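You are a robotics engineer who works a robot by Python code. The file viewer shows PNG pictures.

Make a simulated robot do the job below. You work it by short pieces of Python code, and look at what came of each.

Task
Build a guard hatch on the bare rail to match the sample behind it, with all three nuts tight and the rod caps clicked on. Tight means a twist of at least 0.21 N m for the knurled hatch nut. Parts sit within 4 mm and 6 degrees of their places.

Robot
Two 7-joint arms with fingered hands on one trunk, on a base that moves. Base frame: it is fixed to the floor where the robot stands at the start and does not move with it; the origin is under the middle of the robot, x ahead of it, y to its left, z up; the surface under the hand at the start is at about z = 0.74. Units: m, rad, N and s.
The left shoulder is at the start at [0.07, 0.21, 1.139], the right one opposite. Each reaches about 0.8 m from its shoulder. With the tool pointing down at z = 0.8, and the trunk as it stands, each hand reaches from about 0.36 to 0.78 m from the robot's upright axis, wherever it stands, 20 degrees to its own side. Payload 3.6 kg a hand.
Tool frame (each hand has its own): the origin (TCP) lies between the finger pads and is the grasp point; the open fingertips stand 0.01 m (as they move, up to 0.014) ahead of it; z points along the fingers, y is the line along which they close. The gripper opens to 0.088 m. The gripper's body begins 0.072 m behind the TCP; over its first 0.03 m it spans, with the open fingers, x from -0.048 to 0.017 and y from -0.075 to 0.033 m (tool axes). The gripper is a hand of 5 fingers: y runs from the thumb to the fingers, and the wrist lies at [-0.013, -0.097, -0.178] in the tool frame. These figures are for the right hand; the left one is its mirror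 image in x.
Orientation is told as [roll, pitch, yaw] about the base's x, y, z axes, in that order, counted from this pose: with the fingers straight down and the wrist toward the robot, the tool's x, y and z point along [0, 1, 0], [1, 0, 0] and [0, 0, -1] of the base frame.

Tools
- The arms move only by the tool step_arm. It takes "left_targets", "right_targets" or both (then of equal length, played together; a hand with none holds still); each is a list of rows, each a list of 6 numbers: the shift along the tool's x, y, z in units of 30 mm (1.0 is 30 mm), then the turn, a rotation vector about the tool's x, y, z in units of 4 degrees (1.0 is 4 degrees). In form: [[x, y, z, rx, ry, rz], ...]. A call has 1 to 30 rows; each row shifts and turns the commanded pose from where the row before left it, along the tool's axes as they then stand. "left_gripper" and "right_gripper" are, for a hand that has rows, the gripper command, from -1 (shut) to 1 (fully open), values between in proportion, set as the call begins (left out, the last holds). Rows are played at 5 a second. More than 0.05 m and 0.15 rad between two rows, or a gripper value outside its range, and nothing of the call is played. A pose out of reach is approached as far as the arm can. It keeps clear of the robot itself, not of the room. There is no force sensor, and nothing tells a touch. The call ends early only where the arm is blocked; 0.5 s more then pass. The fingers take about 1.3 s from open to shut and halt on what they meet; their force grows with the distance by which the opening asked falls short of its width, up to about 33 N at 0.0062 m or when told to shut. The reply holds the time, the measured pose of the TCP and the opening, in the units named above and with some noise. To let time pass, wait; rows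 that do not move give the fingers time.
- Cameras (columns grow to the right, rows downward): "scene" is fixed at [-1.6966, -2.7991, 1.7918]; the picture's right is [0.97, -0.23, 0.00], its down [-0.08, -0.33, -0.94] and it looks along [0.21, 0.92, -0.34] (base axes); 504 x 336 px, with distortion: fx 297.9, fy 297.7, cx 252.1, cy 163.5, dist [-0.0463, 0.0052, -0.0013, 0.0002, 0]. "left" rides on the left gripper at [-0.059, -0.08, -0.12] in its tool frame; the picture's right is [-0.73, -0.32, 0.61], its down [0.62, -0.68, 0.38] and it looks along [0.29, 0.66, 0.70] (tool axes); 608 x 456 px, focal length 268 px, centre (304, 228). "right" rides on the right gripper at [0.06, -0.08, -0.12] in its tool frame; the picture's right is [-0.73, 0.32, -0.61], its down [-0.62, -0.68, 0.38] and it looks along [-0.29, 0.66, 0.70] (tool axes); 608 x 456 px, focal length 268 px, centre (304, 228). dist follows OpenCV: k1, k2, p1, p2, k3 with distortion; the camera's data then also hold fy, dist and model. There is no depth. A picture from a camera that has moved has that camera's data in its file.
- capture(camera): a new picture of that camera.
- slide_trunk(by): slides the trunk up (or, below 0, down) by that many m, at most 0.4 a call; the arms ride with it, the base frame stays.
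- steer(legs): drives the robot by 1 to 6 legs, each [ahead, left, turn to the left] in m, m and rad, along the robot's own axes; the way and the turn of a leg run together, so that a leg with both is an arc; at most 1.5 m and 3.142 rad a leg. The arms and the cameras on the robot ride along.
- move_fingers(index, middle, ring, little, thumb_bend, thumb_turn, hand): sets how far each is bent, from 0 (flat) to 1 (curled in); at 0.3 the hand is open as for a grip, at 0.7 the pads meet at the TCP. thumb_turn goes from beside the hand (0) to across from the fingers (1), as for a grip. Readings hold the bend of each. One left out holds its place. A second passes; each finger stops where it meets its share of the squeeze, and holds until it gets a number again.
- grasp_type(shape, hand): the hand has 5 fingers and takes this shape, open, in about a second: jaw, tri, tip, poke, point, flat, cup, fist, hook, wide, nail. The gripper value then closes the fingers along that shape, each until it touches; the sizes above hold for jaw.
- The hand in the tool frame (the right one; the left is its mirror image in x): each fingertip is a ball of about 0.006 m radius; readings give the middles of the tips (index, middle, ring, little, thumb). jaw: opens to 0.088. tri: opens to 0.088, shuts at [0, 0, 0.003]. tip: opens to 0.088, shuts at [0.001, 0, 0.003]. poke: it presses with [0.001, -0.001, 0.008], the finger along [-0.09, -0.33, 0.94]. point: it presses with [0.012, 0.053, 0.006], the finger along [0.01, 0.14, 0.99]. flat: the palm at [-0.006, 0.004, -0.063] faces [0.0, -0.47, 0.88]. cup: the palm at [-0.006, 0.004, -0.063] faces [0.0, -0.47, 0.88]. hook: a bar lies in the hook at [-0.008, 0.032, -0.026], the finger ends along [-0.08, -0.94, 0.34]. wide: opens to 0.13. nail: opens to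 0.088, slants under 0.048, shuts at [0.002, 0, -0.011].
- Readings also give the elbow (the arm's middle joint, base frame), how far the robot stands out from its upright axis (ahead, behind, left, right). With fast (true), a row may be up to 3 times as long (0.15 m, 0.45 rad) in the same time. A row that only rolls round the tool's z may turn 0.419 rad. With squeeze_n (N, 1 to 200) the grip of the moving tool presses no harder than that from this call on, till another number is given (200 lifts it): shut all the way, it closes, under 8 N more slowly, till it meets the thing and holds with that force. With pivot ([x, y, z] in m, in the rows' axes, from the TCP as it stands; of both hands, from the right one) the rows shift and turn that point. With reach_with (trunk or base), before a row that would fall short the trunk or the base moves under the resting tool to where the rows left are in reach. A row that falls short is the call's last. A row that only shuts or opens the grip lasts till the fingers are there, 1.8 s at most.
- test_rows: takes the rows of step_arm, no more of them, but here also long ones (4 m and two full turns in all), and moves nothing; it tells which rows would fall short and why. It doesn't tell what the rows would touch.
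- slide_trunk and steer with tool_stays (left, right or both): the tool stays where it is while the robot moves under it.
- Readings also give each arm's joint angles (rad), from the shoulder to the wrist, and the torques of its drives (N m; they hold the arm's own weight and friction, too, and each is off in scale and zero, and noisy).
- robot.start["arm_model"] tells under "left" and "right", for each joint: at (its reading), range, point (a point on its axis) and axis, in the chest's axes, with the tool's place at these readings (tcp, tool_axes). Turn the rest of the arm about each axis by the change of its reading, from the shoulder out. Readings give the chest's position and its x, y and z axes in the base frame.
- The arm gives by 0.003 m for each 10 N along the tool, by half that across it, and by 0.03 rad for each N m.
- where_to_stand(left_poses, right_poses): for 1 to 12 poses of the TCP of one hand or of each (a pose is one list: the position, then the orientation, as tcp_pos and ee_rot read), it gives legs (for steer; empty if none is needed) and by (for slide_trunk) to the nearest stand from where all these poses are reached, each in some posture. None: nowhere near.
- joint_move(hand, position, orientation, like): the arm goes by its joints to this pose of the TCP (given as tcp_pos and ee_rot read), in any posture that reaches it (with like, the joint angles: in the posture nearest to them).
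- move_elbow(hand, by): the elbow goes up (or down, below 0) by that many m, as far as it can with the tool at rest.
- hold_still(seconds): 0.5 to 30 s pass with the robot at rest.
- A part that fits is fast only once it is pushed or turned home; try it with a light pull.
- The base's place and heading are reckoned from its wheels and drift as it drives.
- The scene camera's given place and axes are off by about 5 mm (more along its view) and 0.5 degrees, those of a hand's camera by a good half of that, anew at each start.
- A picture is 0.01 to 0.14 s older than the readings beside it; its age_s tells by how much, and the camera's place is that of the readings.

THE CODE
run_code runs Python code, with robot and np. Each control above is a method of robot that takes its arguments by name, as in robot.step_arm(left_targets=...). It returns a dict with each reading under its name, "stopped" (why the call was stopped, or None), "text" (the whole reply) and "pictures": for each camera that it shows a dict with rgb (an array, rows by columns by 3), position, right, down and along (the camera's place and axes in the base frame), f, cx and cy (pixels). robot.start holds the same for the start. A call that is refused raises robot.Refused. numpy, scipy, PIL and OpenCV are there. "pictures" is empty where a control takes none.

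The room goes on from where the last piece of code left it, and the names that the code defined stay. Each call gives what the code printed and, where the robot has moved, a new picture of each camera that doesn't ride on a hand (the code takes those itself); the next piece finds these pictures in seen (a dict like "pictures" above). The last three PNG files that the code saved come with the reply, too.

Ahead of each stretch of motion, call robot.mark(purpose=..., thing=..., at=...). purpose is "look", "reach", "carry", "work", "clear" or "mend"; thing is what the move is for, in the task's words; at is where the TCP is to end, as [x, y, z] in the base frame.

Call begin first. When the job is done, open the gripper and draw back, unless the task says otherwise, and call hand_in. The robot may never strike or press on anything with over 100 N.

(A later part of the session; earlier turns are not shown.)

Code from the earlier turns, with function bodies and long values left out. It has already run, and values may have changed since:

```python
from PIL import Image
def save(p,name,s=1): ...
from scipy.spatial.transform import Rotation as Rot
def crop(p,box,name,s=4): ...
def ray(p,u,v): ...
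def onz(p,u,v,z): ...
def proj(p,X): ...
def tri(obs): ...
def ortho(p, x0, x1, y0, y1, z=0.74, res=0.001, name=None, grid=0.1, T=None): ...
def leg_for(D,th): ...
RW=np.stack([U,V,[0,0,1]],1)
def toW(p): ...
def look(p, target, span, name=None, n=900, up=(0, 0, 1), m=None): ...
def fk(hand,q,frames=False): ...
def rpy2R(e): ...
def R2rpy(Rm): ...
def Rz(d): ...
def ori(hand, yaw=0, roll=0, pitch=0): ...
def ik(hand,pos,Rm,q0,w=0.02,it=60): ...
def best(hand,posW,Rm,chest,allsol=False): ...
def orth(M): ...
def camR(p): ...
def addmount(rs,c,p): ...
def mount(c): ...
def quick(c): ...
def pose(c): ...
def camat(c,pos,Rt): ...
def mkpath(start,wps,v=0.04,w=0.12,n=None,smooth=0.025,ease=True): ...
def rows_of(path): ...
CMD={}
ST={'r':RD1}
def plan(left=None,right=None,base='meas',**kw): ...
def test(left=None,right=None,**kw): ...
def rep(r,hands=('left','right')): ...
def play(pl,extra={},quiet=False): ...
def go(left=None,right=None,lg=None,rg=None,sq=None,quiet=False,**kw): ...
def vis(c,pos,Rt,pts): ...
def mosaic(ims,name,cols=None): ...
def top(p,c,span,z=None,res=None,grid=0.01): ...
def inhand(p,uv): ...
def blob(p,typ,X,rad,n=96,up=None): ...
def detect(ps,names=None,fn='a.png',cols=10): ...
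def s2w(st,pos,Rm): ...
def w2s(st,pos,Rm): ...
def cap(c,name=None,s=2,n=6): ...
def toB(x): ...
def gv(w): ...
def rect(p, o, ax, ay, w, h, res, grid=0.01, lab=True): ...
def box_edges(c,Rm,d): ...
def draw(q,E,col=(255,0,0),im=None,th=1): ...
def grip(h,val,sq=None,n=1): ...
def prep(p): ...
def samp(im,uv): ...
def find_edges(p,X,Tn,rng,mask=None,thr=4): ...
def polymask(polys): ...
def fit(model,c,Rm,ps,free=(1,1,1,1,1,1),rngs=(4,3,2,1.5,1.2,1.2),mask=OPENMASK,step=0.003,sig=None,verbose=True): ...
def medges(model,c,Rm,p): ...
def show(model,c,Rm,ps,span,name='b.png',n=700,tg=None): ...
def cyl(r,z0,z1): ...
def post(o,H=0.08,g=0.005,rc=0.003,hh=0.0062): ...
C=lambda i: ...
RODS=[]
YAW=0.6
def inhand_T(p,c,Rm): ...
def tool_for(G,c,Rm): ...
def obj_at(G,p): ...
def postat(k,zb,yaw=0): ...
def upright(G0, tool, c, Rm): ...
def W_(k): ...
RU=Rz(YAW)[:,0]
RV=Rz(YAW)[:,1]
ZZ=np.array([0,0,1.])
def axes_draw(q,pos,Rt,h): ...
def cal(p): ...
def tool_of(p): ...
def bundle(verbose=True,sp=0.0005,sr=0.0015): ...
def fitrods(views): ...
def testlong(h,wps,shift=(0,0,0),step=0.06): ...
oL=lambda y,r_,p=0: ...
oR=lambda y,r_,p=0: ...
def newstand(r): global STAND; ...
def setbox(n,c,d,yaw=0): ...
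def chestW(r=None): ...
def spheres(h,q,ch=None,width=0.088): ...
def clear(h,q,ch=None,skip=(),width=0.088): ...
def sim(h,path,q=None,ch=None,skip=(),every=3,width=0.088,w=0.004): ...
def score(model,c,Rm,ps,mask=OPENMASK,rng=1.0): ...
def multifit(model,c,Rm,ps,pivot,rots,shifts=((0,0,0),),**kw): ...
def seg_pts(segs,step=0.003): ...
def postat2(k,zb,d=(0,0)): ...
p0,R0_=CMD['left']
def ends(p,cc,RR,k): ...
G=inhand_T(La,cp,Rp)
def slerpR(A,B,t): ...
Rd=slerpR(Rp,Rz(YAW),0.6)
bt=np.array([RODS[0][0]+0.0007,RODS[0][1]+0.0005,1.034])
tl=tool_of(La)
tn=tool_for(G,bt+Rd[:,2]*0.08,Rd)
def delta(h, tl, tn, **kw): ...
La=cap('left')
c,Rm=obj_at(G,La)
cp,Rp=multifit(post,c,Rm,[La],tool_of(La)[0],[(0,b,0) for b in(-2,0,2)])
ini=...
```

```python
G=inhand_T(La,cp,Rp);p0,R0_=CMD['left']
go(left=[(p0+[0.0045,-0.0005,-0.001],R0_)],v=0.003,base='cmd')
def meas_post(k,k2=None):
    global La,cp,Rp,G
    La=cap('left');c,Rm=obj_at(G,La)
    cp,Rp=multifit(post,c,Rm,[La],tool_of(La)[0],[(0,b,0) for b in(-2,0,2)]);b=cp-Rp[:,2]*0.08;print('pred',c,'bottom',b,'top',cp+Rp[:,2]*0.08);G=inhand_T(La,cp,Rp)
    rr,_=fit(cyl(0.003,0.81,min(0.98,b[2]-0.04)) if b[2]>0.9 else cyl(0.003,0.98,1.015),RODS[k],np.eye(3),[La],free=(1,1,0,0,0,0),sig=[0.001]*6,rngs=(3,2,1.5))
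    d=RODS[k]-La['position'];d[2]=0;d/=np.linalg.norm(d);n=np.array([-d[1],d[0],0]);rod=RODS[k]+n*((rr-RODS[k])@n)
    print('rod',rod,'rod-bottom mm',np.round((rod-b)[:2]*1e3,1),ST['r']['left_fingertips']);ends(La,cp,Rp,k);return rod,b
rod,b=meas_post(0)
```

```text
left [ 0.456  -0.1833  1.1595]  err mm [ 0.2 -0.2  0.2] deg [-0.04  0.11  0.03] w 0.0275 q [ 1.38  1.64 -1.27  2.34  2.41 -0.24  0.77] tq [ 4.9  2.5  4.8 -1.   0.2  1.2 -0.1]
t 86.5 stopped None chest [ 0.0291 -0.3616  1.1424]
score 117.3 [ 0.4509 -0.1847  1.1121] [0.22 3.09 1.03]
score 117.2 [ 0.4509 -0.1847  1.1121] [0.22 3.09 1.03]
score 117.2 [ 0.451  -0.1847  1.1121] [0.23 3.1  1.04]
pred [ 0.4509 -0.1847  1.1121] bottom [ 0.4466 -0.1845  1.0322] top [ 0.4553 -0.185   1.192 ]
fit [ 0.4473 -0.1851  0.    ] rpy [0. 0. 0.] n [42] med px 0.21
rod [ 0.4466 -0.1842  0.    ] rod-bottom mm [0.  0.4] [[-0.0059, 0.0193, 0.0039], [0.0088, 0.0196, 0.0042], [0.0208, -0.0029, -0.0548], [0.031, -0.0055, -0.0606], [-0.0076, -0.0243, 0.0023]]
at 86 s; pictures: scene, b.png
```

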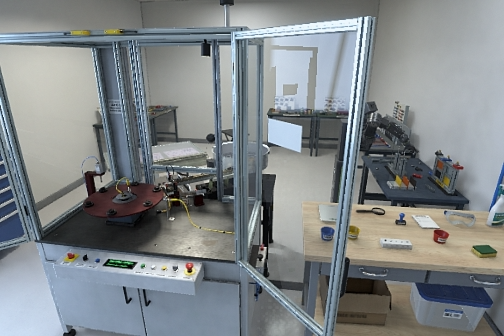

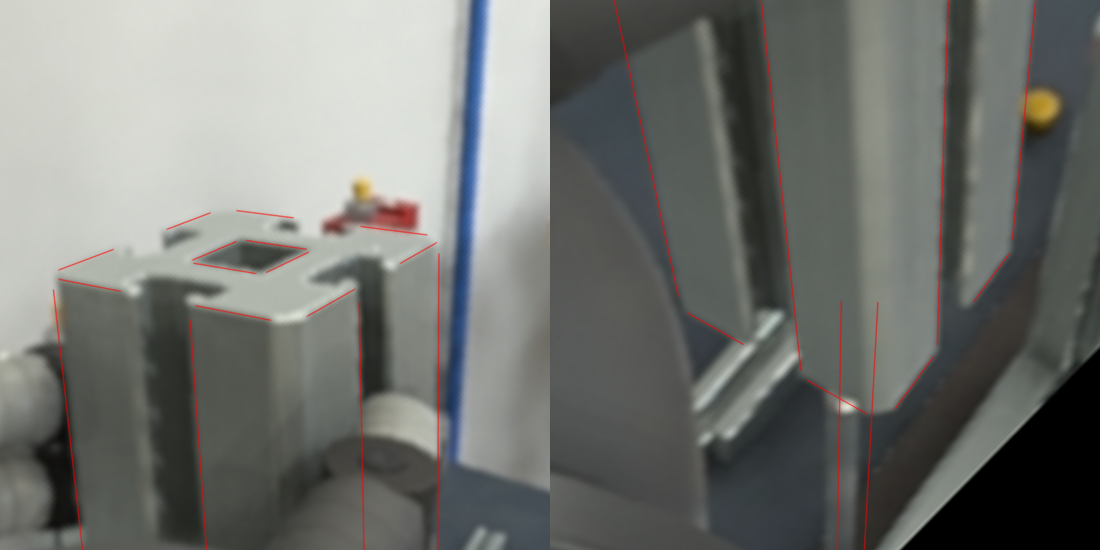

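```python
robot.mark(purpose='carry',thing='post',at=toB((0.447,-0.184,0.915)))
p0,R0_=CMD['left']
go(left=[(p0+[0,0.0003,-0.016],R0_)],v=0.004,base='cmd',ease=False)
rod,b=meas_post(0)
```

```text
left [ 0.4554 -0.1827  1.1427]  err mm [-0.3  0.1 -0.6] deg [-0.05  0.09  0.08] w 0.0275 q [ 1.38  1.64 -1.34  2.35  2.52 -0.21  0.61] tq [ 5.2  3.4  4.6 -0.7  0.4  1.  -0.1]
t 87.8 stopped None chest [ 0.0291 -0.3616  1.1424]
score 118.0 [ 0.4507 -0.1843  1.095 ] [0.28 2.87 1.04]
score 117.8 [ 0.4506 -0.1843  1.0951] [0.27 2.86 1.04]
score 57.9 [ 0.4469 -0.183   1.0964] [-0.48  4.03 -1.6 ]
pred [ 0.4504 -0.1842  1.0953] bottom [ 0.4467 -0.184   1.0151] top [ 0.4547 -0.1846  1.1749]
fit [ 0.4445 -0.1816  0.    ] rpy [0. 0. 0.] n [42] med px 0.12
rod [ 0.4463 -0.1843  0.    ] rod-bottom mm [-0.3 -0.4] [[-0.0059, 0.0193, 0.0039], [0.0088, 0.0196, 0.0042], [0.0208, -0.0029, -0.0548], [0.031, -0.0055, -0.0606], [-0.0076, -0.0243, 0.0023]]
at 88 s; pictures: scene, b.png
```

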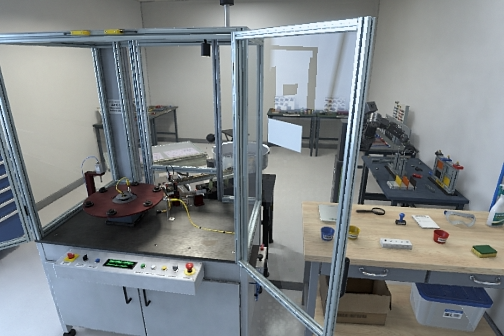

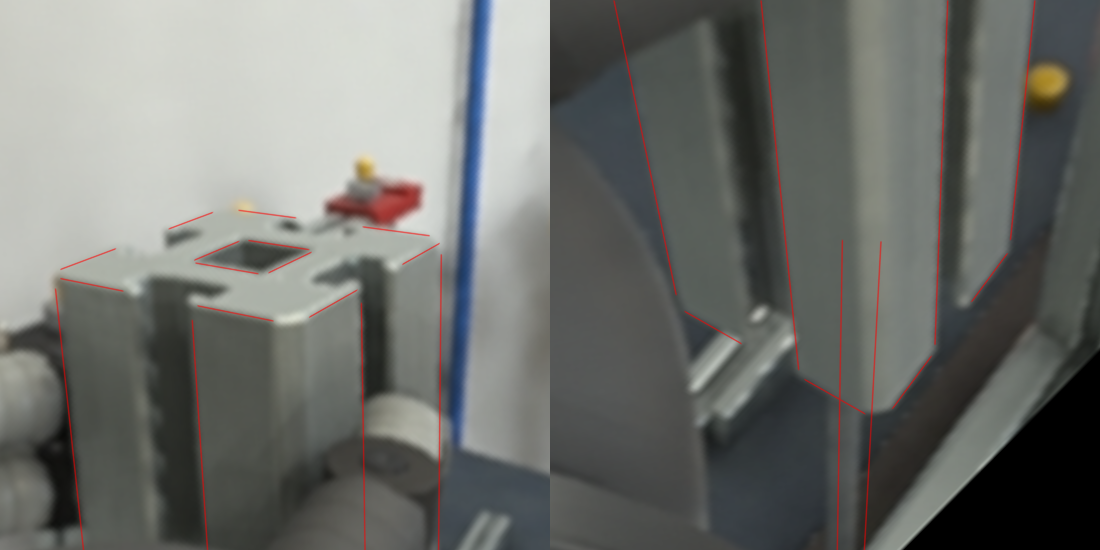

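```python
wp=[postat2(0,0.965,(0.0012,0.0008))+(0.01,),postat2(0,0.812,(0.001,0.0005))]
pl=test(left=wp+[postat2(0,0.787)],v=0.015,smooth=0.005)
go(left=wp,v=0.015,smooth=0.005)
print('elbow',RW.T@np.array(ST['r']['left_elbow']),clear('left',ST['r']['left_joint angles'])[:3])
rod,b=meas_post(0)
```

```text
19 rows; left hand would fall short: row 8, 9, 10, 11, 12, 13, 14, 15, 16, 17, 18 (row 8: joint 3, 5 at its end (1 is at the shoulder); short by 0.009 m and 0.0 rad; another posture of the arm reaches the last pose; with reach_with the robot looks for a place from which the rows are in reach)
left fingertips at the last pose, as now bent (base frame): [[0.363, -0.343, 0.922], [0.364, -0.342, 0.907], [0.363, -0.279, 0.901], [0.363, -0.272, 0.891], [0.323, -0.328, 0.923]]
left [ 0.4479 -0.1826  1.0781]  err mm [ -0.    0.6 138.3] deg [0.16 0.05 0.05] w 0.0275 q [ 2.36  1.71 -2.54  2.35  2.88 -0.18 -0.03] tq [ 5.4 -5.7  4.4  0.3  0.3  0.  -0. ]
t 89.8 stopped None chest [ 0.0289 -0.3616  1.1424]
elbow [0.0964 0.1522 1.107 ] [(0.057, 'rod1', 'fing'), (0.167, 'rod2', 'thumb'), (0.187, 'post2', 'fing')]
score 123.9 [ 0.4449 -0.183   1.0312] [-0.22 -0.12  0.43]
score 123.9 [ 0.4449 -0.183   1.0312] [-0.22 -0.12  0.43]
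score 73.5 [ 0.4408 -0.1811  1.033 ] [-1.13  0.57 -0.59]
pred [ 0.4456 -0.1842  1.0303] bottom [ 0.445  -0.1833  0.9512] top [ 0.4447 -0.1827  1.1112]
fit [ 0.4413 -0.1855  0.    ] rpy [0. 0. 0.] n [22] med px 0.42
rod [ 0.4425 -0.187   0.    ] rod-bottom mm [-2.6 -3.7] [[-0.0059, 0.0193, 0.0039], [0.0088, 0.0196, 0.0042], [0.0208, -0.0029, -0.0548], [0.031, -0.0055, -0.0606], [-0.0076, -0.0243, 0.0023]]
at 90 s; pictures: scene, b.png
```

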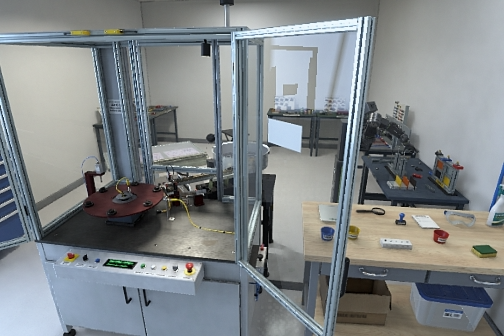

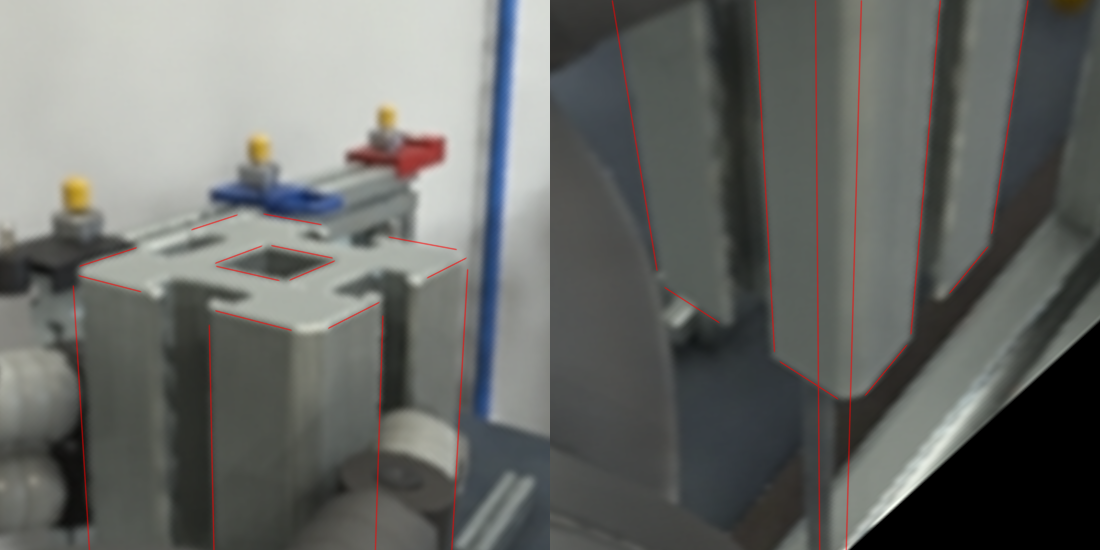

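```python
robot.mark(purpose='mend',thing='post',at=toB(pose('left')[0]))
r=robot.move_elbow(hand='left',by=-0.17);CMD.pop('left');rep(r,('left',));print('elbow',RW.T@np.array(r['left_elbow']))
def ok(pl):
    n=len(list(pl.values())[0])-1;step=int(np.ceil(n/30));good=True
    for h,p in pl.items():
        pp=p[::step]+([p[-1]] if n%step else []);t=robot.test_rows(**{h+'_targets':rows_of(pp)[:30]})['text']
        if not t.startswith('every row'): print(t.split('\n')[0]);good=False
    return good
def go(left=None,right=None,lg=None,rg=None,sq=None,quiet=False,force=False,**kw):
    ex={}
    if lg is not None: ex['left_gripper']=lg
    if rg is not None: ex['right_gripper']=rg
    if sq is not None: ex['squeeze_n']=sq
    pl=plan(left,right,**kw)
    if not force and not ok(pl): raise RuntimeError('not in reach; nothing moved')
    return play(pl,ex,quiet)
rod,b=meas_post(0)
wp=[postat2(0,0.812,(0.001,0.0005))]
pl=test(left=wp+[postat2(0,0.787)],v=0.015,smooth=0.005)
```

```text
left [ 0.4481 -0.1826  1.0779]  w 0.0275 q [ 2.36  1.7  -2.54  2.35  2.88 -0.18 -0.03] tq [ 4.3 -5.5  4.6  0.4  0.3  0.  -0.1]
t 90.3 stopped None chest [ 0.0289 -0.3616  1.1424]
elbow [0.0961 0.1539 1.1054]
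score 124.3 [ 0.445  -0.1829  1.0311] [-0.19 -0.07  0.44]
score 124.3 [ 0.445  -0.1829  1.0311] [-0.19 -0.07  0.44]
score 74.9 [ 0.4409 -0.1809  1.033 ] [-1.17  0.53 -0.5 ]
pred [ 0.4449 -0.1829  1.031 ] bottom [ 0.4451 -0.1832  0.9511] top [ 0.4449 -0.1826  1.1111]
fit [ 0.4415 -0.1855  0.    ] rpy [0. 0. 0.] n [22] med px 0.48
rod [ 0.4425 -0.1869  0.    ] rod-bottom mm [-2.5 -3.8] [[-0.0059, 0.0193, 0.0039], [0.0088, 0.0196, 0.0042], [0.0208, -0.0029, -0.0548], [0.031, -0.0055, -0.0606], [-0.0076, -0.0243, 0.0023]]
13 rows; left hand would fall short: row 2, 3, 4, 5, 6, 7, 8, 9, 10, 11, 12 (row 2: joint 3, 5 at its end (1 is at the shoulder); short by 0.014 m and 0.0 rad; another posture of the arm reaches the last pose; with reach_with the robot looks for a place from which the rows are in reach)
left fingertips at the last pose, as now bent (base frame): [[0.363, -0.344, 0.919], [0.364, -0.343, 0.904], [0.362, -0.28, 0.898], [0.362, -0.273, 0.889], [0.323, -0.33, 0.92]]
at 90 s; pictures: scene, b.png
```

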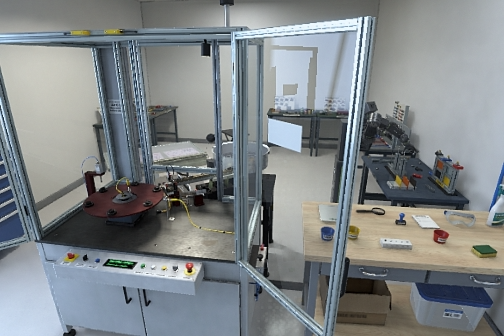

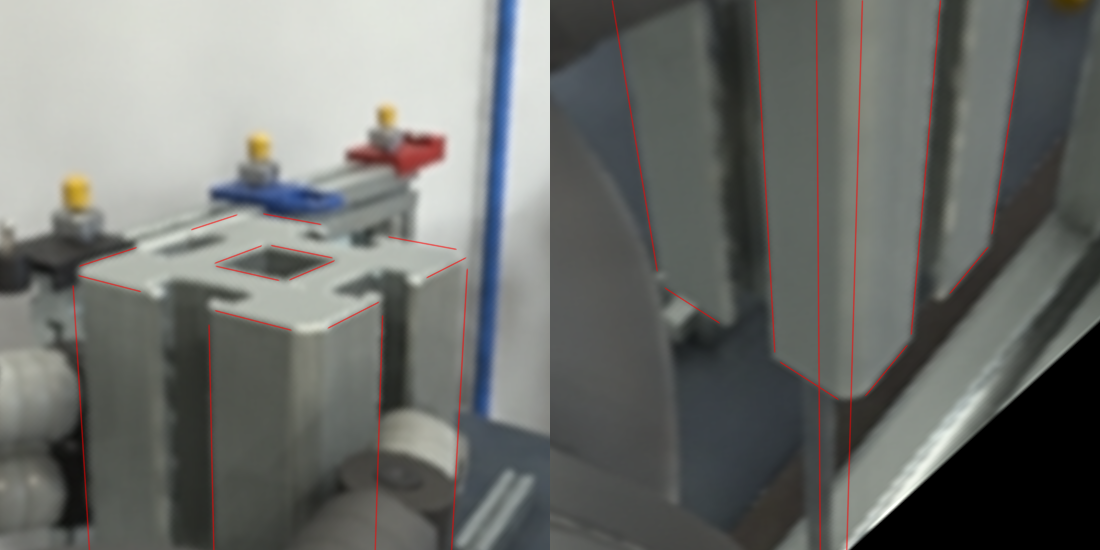

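```python
robot.mark(purpose='carry',thing='post',at=toB(pose('left')[0]-[0,0,0.163]))
r=robot.slide_trunk(by=-0.141);CMD.clear();rep(r)
rod,b=meas_post(0)
show(post,cp,Rp,[La],0.3,n=800,name='a.png')
c2,R2_=fit(post,(RODS[1][0],RODS[1][1],0.8685),Rz(0.5),[La],free=(1,1,1,0,0,1))
```

```text
left [ 0.4471 -0.1821  0.9359]  w 0.0274 q [ 2.37  1.71 -2.56  2.35  2.88 -0.18 -0.04] tq [ 5.  -5.2  4.4  0.4  0.3  0.1 -0.1]
right [ 0.4186 -0.6626  0.9066]  w 0.0773 q [ 0.26  2.35 -0.44  2.36  2.28 -0.3   0.32] tq [ 3.3  8.3  4.8 -2.6 -0.1  0.4  0.3]
t 92.7 stopped None chest [ 0.0291 -0.3625  1.0026]
score 104.0 [ 0.4459 -0.1829  0.8891] [-0.63 -1.95  0.54]
score 78.6 [ 0.4422 -0.1782  0.8905] [ 0.13 -1.19  0.4 ]
score 54.7 [ 0.4403 -0.1801  0.8907] [-1.22  0.54 -0.2 ]
pred [ 0.4439 -0.1824  0.8891] bottom [ 0.4486 -0.1837  0.8091] top [ 0.4432 -0.182   0.969 ]
fit [ 0.4437 -0.1856  0.    ] rpy [0. 0. 0.] n [6] med px 0.15
rod [ 0.4439 -0.1859  0.    ] rod-bottom mm [-4.7 -2.2] [[-0.007, 0.0193, 0.0033], [0.0083, 0.0192, 0.0035], [0.0208, -0.0029, -0.0548], [0.031, -0.0055, -0.0606], [-0.007, -0.0253, 0.0019]]
fit [ 0.4453 -0.3413  0.8699] rpy [0.   0.   3.49] n [188] med px 0.27
at 93 s; pictures: scene, b.png, a.png
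```

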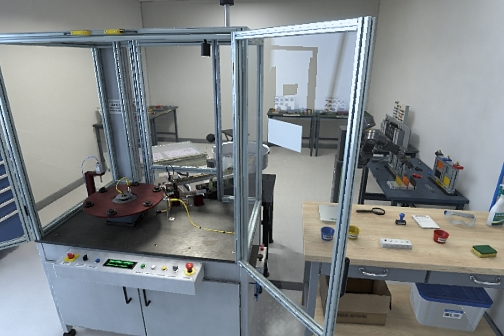

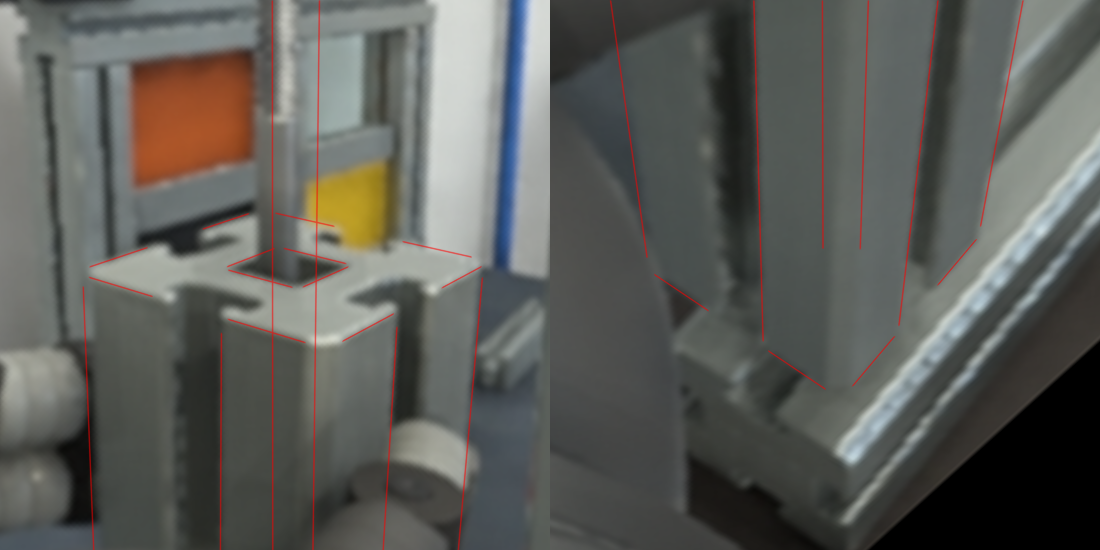

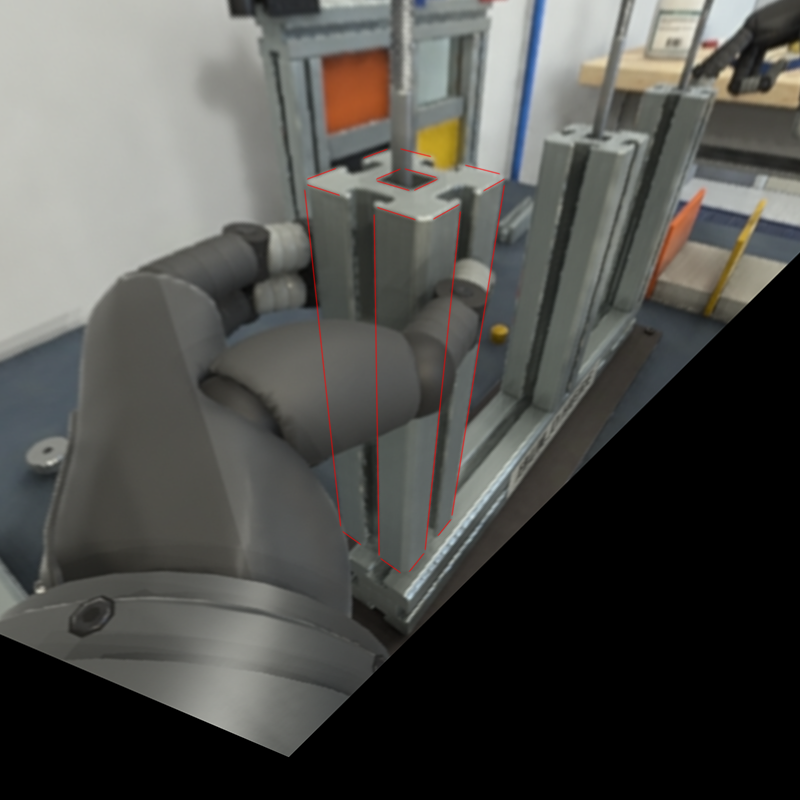

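```python
p0,R0_=pose('left')
go(left=[(p0+[0,0.0005,0],Rot.from_euler('y',0.9,degrees=True).as_matrix()@R0_)])
r=robot.slide_trunk(by=-0.021);CMD.clear();rep(r)
rod,b=meas_post(0)
```

```text
left [ 0.4473 -0.1825  0.9364]  err mm [ 0.2 -0.9  0.5] deg [-0.11 -0.04 -0.05] w 0.0274 q [ 2.34  1.7  -2.52  2.35  2.86 -0.18  0.  ] tq [ 4.6 -5.2  4.5  0.6  0.3  0.1 -0.1]
t 93.5 stopped None chest [ 0.0291 -0.3625  1.0025]
left [ 0.4466 -0.1832  0.9228]  w 0.0267 q [ 2.36  1.71 -2.53  2.35  2.84 -0.18  0.02] tq [-5.5 -5.4 -3.7 -1.2 -1.  -1.1 -0.8]
right [ 0.416  -0.6631  0.8874]  w 0.0773 q [ 0.26  2.35 -0.44  2.36  2.28 -0.3   0.32] tq [ 3.2  8.7  4.8 -2.6 -0.1  0.3  0.2]
t 94.5 stopped None chest [ 0.0258 -0.3621  0.9816]
score 66.9 [ 0.4444 -0.1845  0.8768] [0.26 0.13 0.03]
score 66.7 [ 0.4434 -0.182   0.8787] [-1.18 -1.04  2.04]
score 33.0 [ 0.4479 -0.1845  0.8771] [-0.19 -4.55 -1.02]
pred [ 0.4456 -0.1841  0.876 ] bottom [ 0.4443 -0.1842  0.7968] top [ 0.4446 -0.1849  0.9568]
fit [ 0.4438 -0.1856  0.    ] rpy [0. 0. 0.] n [7] med px 0.14
rod [ 0.444  -0.1859  0.    ] rod-bottom mm [-0.3 -1.7] [[-0.0094, 0.0188, 0.003], [0.006, 0.019, 0.003], [0.0208, -0.0029, -0.0548], [0.031, -0.0055, -0.0606], [-0.0126, -0.0228, 0.002]]
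at 95 s; pictures: scene, b.png
```

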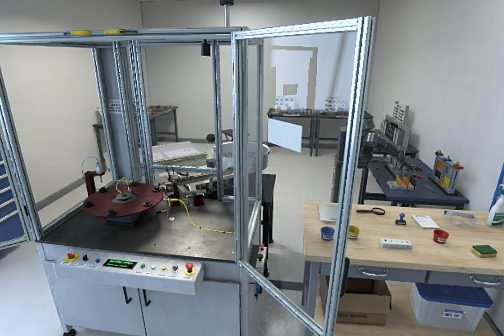

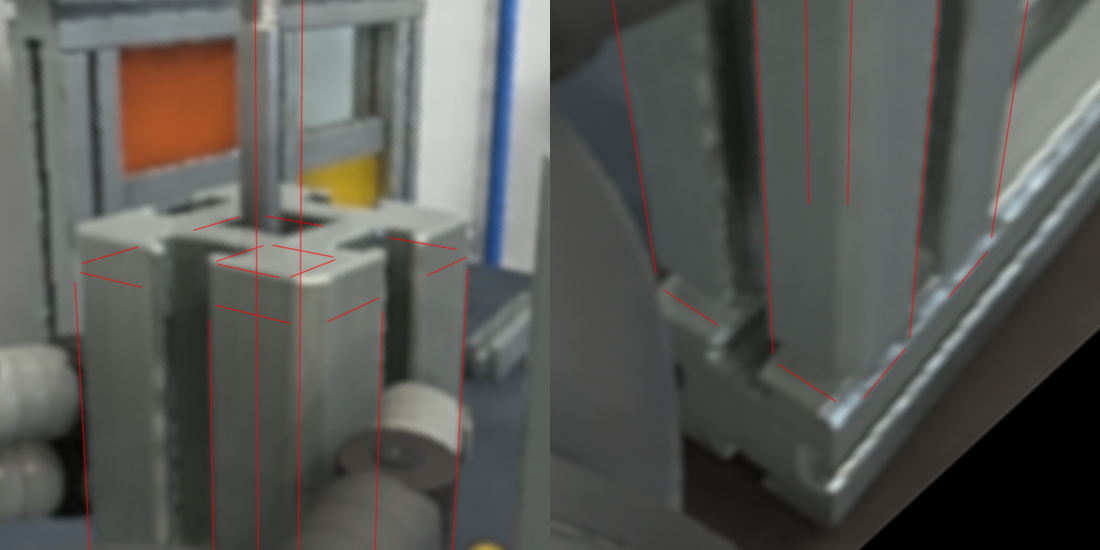

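```python
Lk=La
ck,Rk=multifit(post,cp+[0,0,0.006],Rp,[La],tool_of(La)[0],[(0,b_,0) for b_ in(-2,0,2)]);print('pressed bottom',ck-Rk[:,2]*0.08,'top',ck+Rk[:,2]*0.08)
G=inhand_T(La,ck,Rk)
robot.mark(purpose='mend',thing='post',at=toB(pose('left')[0]+[0,0,0.005]))
r=robot.slide_trunk(by=0.012);CMD.clear();rep(r)
La=cap('left',n=10);c,Rm=obj_at(G,La)
cp,Rp=multifit(post,c,Rm,[La],tool_of(La)[0],[(0,b_,0) for b_ in(-2,0,2)],shifts=[(0,0,0),(0,0,-0.003)]);b=cp-Rp[:,2]*0.08;print('bottom',b,'top',cp+Rp[:,2]*0.08);G=inhand_T(La,cp,Rp)
ends(La,cp,Rp,0);print(r['left_fingertips'])
ims=[rect(p,W_(0)+0.0222*RV,-RU,ZZ,(-0.04,0.04),(0.74,0.84),0.00016,grid=0.005) for p in(Lk,La)]+[rect(La,W_(0)-0.02*RU,-RV,ZZ,(-0.04,0.04),(0.74,0.84),0.00016,grid=0.005)]
mosaic(ims,'a.png')
```

```text
score 99.5 [ 0.4436 -0.1839  0.8828] [-0.3  -0.39 -0.88]
score 99.5 [ 0.4436 -0.1839  0.8828] [-0.29 -0.39 -0.88]
score 68.4 [ 0.4416 -0.1819  0.8823] [2.31 2.47 1.14]
pressed bottom [ 0.4442 -0.1844  0.8028] top [ 0.4431 -0.1835  0.9628]
left [ 0.4461 -0.1818  0.9259]  w 0.027 q [ 2.34  1.7  -2.52  2.35  2.85 -0.18  0.02] tq [ 4.3 -5.3  4.9  0.1  0.3  0.  -0.1]
right [ 0.4191 -0.6622  0.8971]  w 0.0773 q [ 0.27  2.35 -0.44  2.35  2.29 -0.31  0.32] tq [ 3.5  8.6  4.8 -2.5  0.1  0.3  0.2]
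t 95.4 stopped None chest [ 0.0288 -0.3622  0.9908]
score 104.6 [ 0.4435 -0.1814  0.8829] [-0.37 -1.05  0.31]
score 80.3 [ 0.4397 -0.1767  0.8844] [ 0.25 -0.4   0.17]
score 79.3 [ 0.4439 -0.1813  0.8846] [ 0.85 -0.33  1.51]
bottom [ 0.445  -0.1819  0.8029] top [ 0.442  -0.1809  0.9629]
[[-0.0067, 0.0199, 0.0029], [0.0085, 0.02, 0.0039], [0.0208, -0.0029, -0.0548], [0.031, -0.0055, -0.0606], [-0.009, -0.0224, 0.0025]]
at 95 s; pictures: scene, b.png, a.png
```

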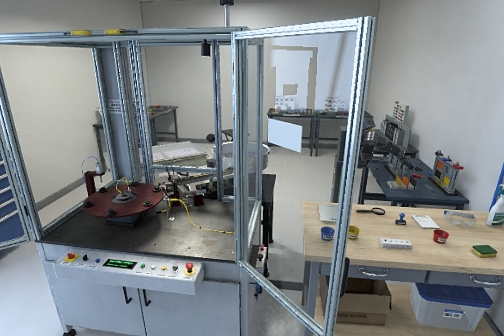

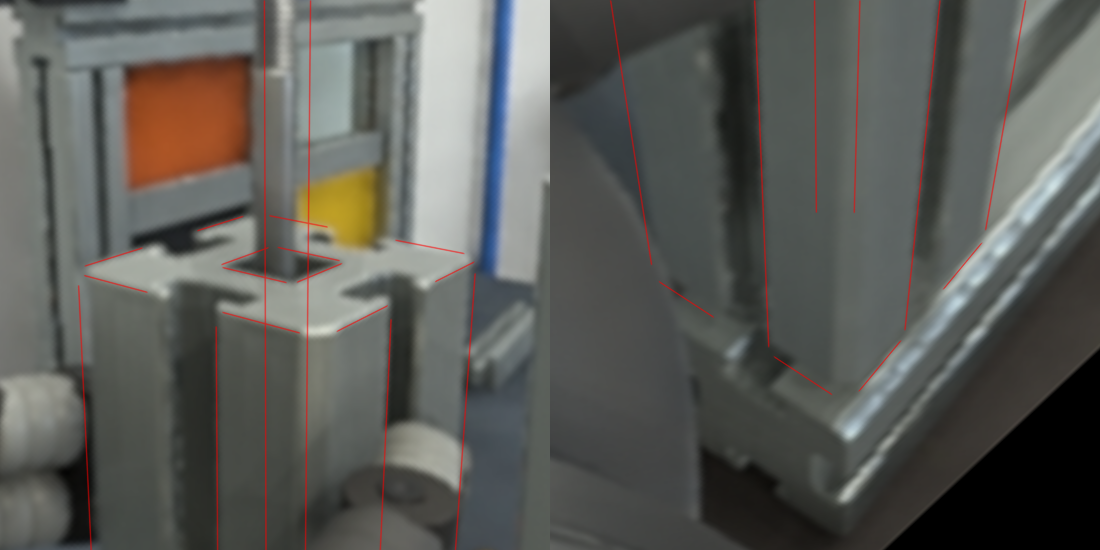

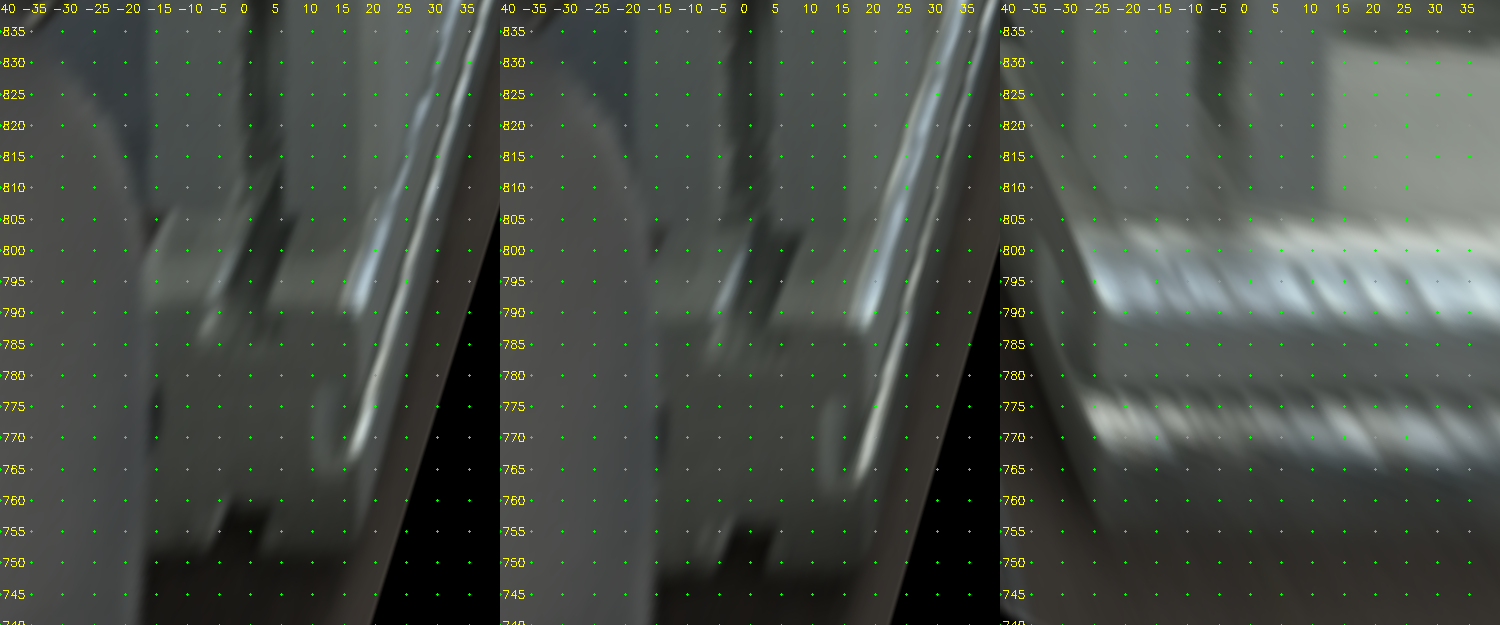

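```python
p0,R0_=pose('left')
go(left=[(p0+[0.0018,-0.0028,0.001],R0_)])
def railend(o):
    e=0.022;S=[((-0.017,e,0),(-0.006,e,0)),((0.006,e,0),(0.017,e,0)),((-0.017,e,-0.04),(-0.006,e,-0.04)),((0.006,e,-0.04),(0.017,e,-0.04)),((-0.005,e,-0.0395),(-0.005,e,-0.036))]
    return S
def keyview():
    global La,cp,Rp,G
    La=cap('left',n=10);c,Rm=obj_at(G,La)
    cp,Rp=multifit(post,c,Rm,[La],tool_of(La)[0],[(0,b_,0) for b_ in(-2,0,2)],shifts=[(0,0,0),(0,0,0.003)]);b=cp-Rp[:,2]*0.08;print('pred',c,'bottom',b,'top',cp+Rp[:,2]*0.08);G=inhand_T(La,cp,Rp)
    ends(La,cp,Rp,0)
    im=rect(La,W_(0)+0.022*RV,-RU,ZZ,(-0.03,0.03),(0.74,0.82),0.0001,grid=0.005)
    im=np.clip((im.astype(float)-30)*2.2,0,255).astype(np.uint8);Image.fromarray(im).save('a.png')
keyview()
```

```text
left [ 0.4494 -0.1848  0.9286]  err mm [ 1.5 -0.3  1.6] deg [-0.03 -0.06 -0.  ] w 0.027 q [ 2.36  1.69 -2.54  2.35  2.86 -0.17  0.01] tq [ 5.  -5.4  4.6  0.3  0.3  0.2 -0.1]
t 96.0 stopped None chest [ 0.029  -0.3622  0.9912]
score 99.9 [ 0.448  -0.1857  0.8851] [-0.58 -1.49  0.3 ]
score 99.9 [ 0.448  -0.1857  0.8851] [-0.58 -1.49  0.3 ]
score 75.2 [ 0.4477 -0.1849  0.8868] [-0.4  -1.29  1.33]
pred [ 0.4468 -0.1845  0.8855] bottom [ 0.4501 -0.1865  0.8051] top [ 0.4459 -0.1849  0.9651]
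at 96 s; pictures: scene, b.png, a.png
```

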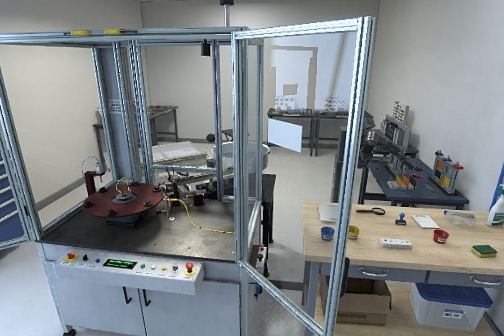

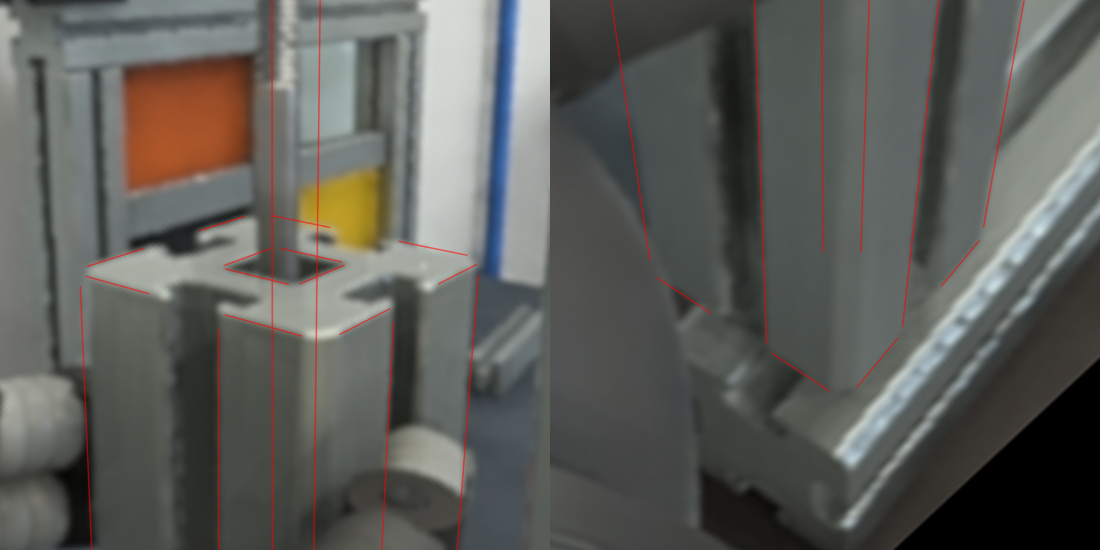

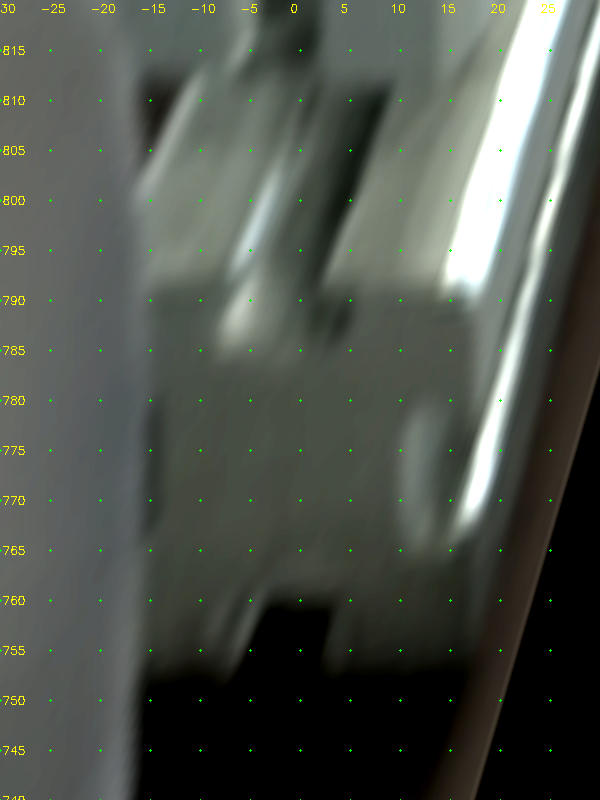

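```python
p0,R0_=CMD['left']
go(left=[(p0+[0,-0.0002,-0.001],Rot.from_euler('y',0.8,degrees=True).as_matrix()@R0_)],base='cmd')
keyview();print(La['position'])
```

```text
left [ 0.4488 -0.1852  0.9273]  err mm [ 0.9 -0.5  1.4] deg [ 0.01 -0.19 -0.02] w 0.027 q [ 2.34  1.69 -2.52  2.35  2.86 -0.17  0.02] tq [ 5.1 -5.4  4.5  0.2  0.4  0.  -0.1]
t 96.5 stopped None chest [ 0.0289 -0.3621  0.9912]
score 100.3 [ 0.4468 -0.1859  0.884 ] [-0.56 -0.78  0.48]
score 100.3 [ 0.4468 -0.1859  0.884 ] [-0.56 -0.78  0.47]
score 99.1 [ 0.4451 -0.1837  0.8844] [-0.02 -0.36  0.33]
pred [ 0.4469 -0.1861  0.8838] bottom [ 0.4479 -0.1867  0.804 ] top [ 0.4457 -0.1852  0.9639]
[ 0.3644 -0.074   1.0045]
at 97 s; pictures: scene, b.png, a.png
```

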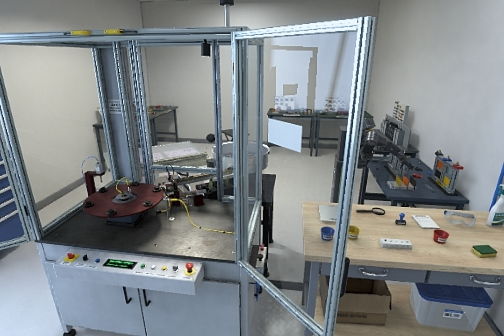

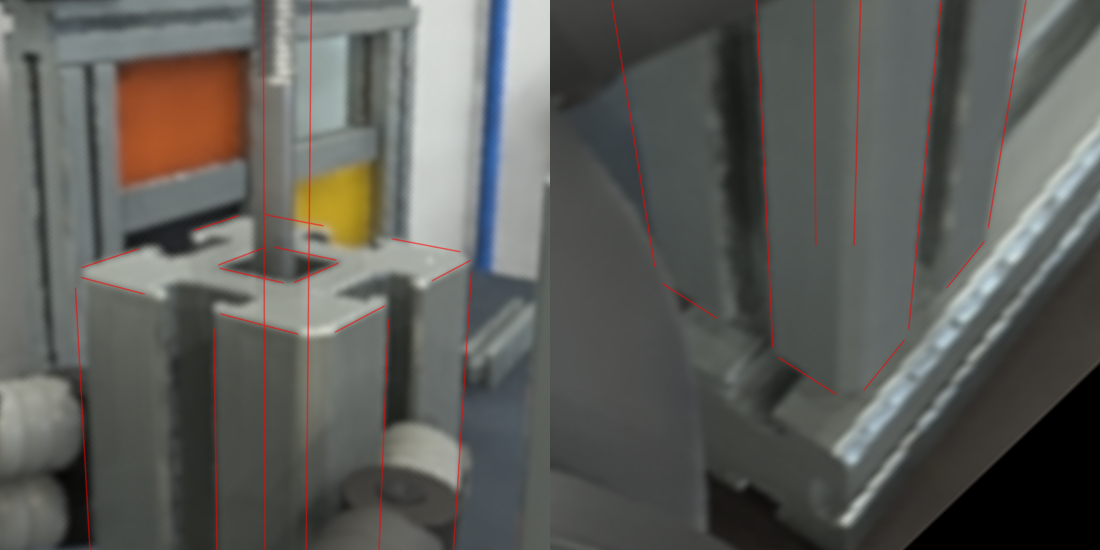

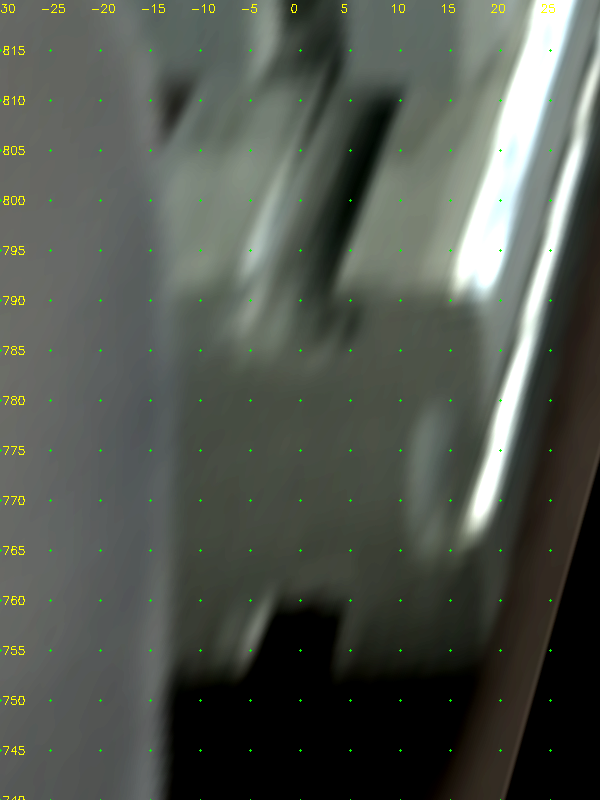

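```python
p0,R0_=CMD['left']
go(left=[(p0+[0,0,0],Rot.from_euler('y',0.35,degrees=True).as_matrix()@R0_)],base='cmd',quiet=True)
r=robot.slide_trunk(by=-0.005);CMD.clear();rep(r,('left',))
keyview()
```

```text
left [ 0.4481 -0.1855  0.9253]  w 0.0269 q [ 2.32  1.68 -2.5   2.35  2.86 -0.17  0.03] tq [ 0.7 -4.6  1.3 -0.4 -0.1 -0.4 -0.3]
t 97.8 stopped None chest [ 0.0279 -0.3621  0.9873]
score 104.1 [ 0.4429 -0.1841  0.8842] [-0.07  1.4   0.08]
score 101.5 [ 0.4442 -0.1864  0.8837] [-0.61  1.07 -0.78]
score 101.4 [ 0.4442 -0.1864  0.8837] [-0.61  1.07 -0.78]
pred [ 0.446  -0.1863  0.8819] bottom [ 0.4409 -0.1842  0.8042] top [ 0.4448 -0.184   0.9641]
at 98 s; pictures: scene, b.png, a.png
```

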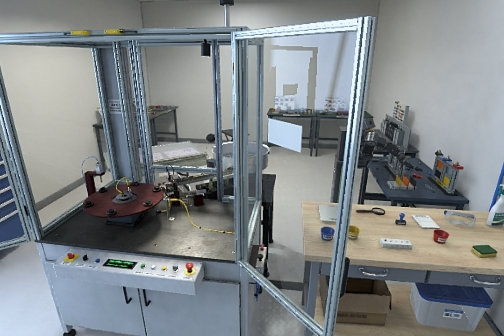

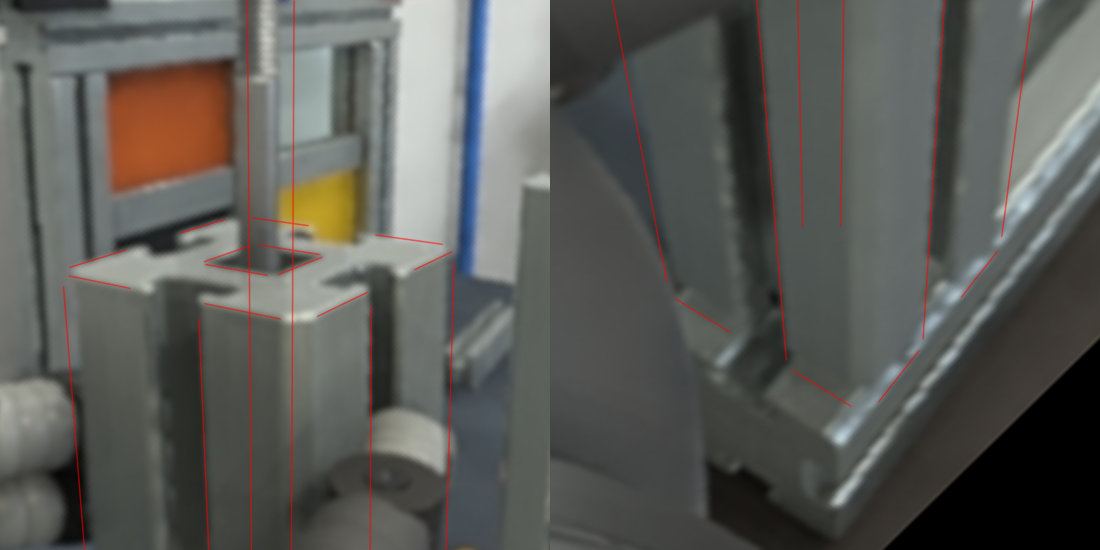

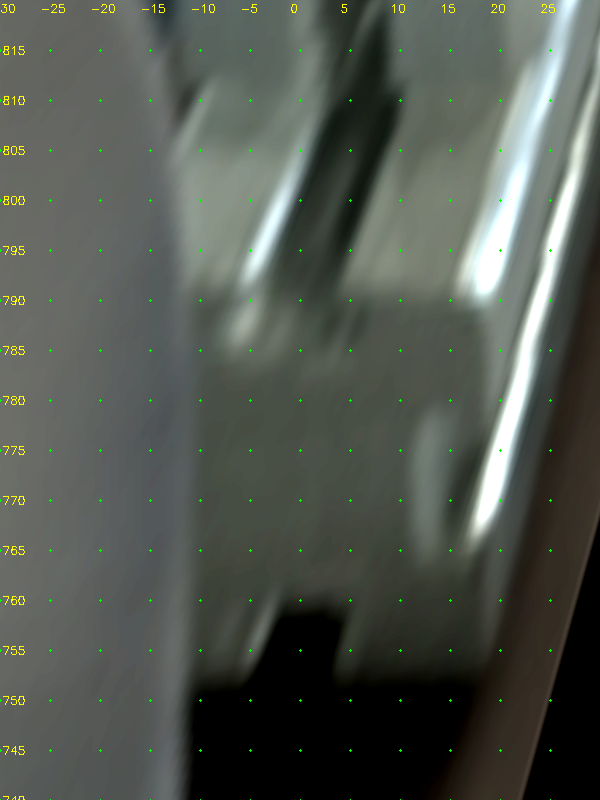

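```python
r=robot.slide_trunk(by=0.0012);CMD.clear();rep(r,('left',))
p0,R0_=pose('left');piv=np.array([0.4455,-0.1855,0.963]);CMD['left']=(p0,R0_)
def about(h,piv,rv,d=(0,0,0)):
    p0,R0_=CMD[h];Q=Rot.from_rotvec(np.radians(rv)).as_matrix();return (piv+Q@(p0-piv)+np.array(d),Q@R0_)
go(left=[about('left',piv,(0,-2.4,0),(0,0.0004,0))],base='cmd',n=6,ease=False)
keyview()
```

```text
left [ 0.4489 -0.1853  0.9252]  w 0.0269 q [ 2.32  1.68 -2.49  2.35  2.86 -0.17  0.03] tq [ 1.8 -5.5  2.7 -0.2 -0.  -0.3 -0.2]
t 98.4 stopped None chest [ 0.0281 -0.3628  0.987 ]
left [ 0.4474 -0.1834  0.9248]  err mm [-3.1  1.5 -0.6] deg [ 0.42  0.6  -0.06] w 0.0268 q [ 2.36  1.7  -2.53  2.35  2.86 -0.18 -0.  ] tq [ 4.1 -4.5  3.4 -0.2  0.1 -0.2 -0.1]
t 100.2 stopped None chest [ 0.0283 -0.3628  0.987 ]
score 99.5 [ 0.4427 -0.183   0.8831] [-0.67  1.4   2.06]
score 70.9 [ 0.4436 -0.1849  0.8843] [1.13 2.85 0.3 ]
score 65.9 [ 0.4435 -0.1828  0.8828] [-0.16  1.02  1.28]
pred [ 0.4434 -0.1816  0.8836] bottom [ 0.4408 -0.184   0.8031] top [ 0.4446 -0.182   0.963 ]
at 100 s; pictures: scene, b.png, a.png
```

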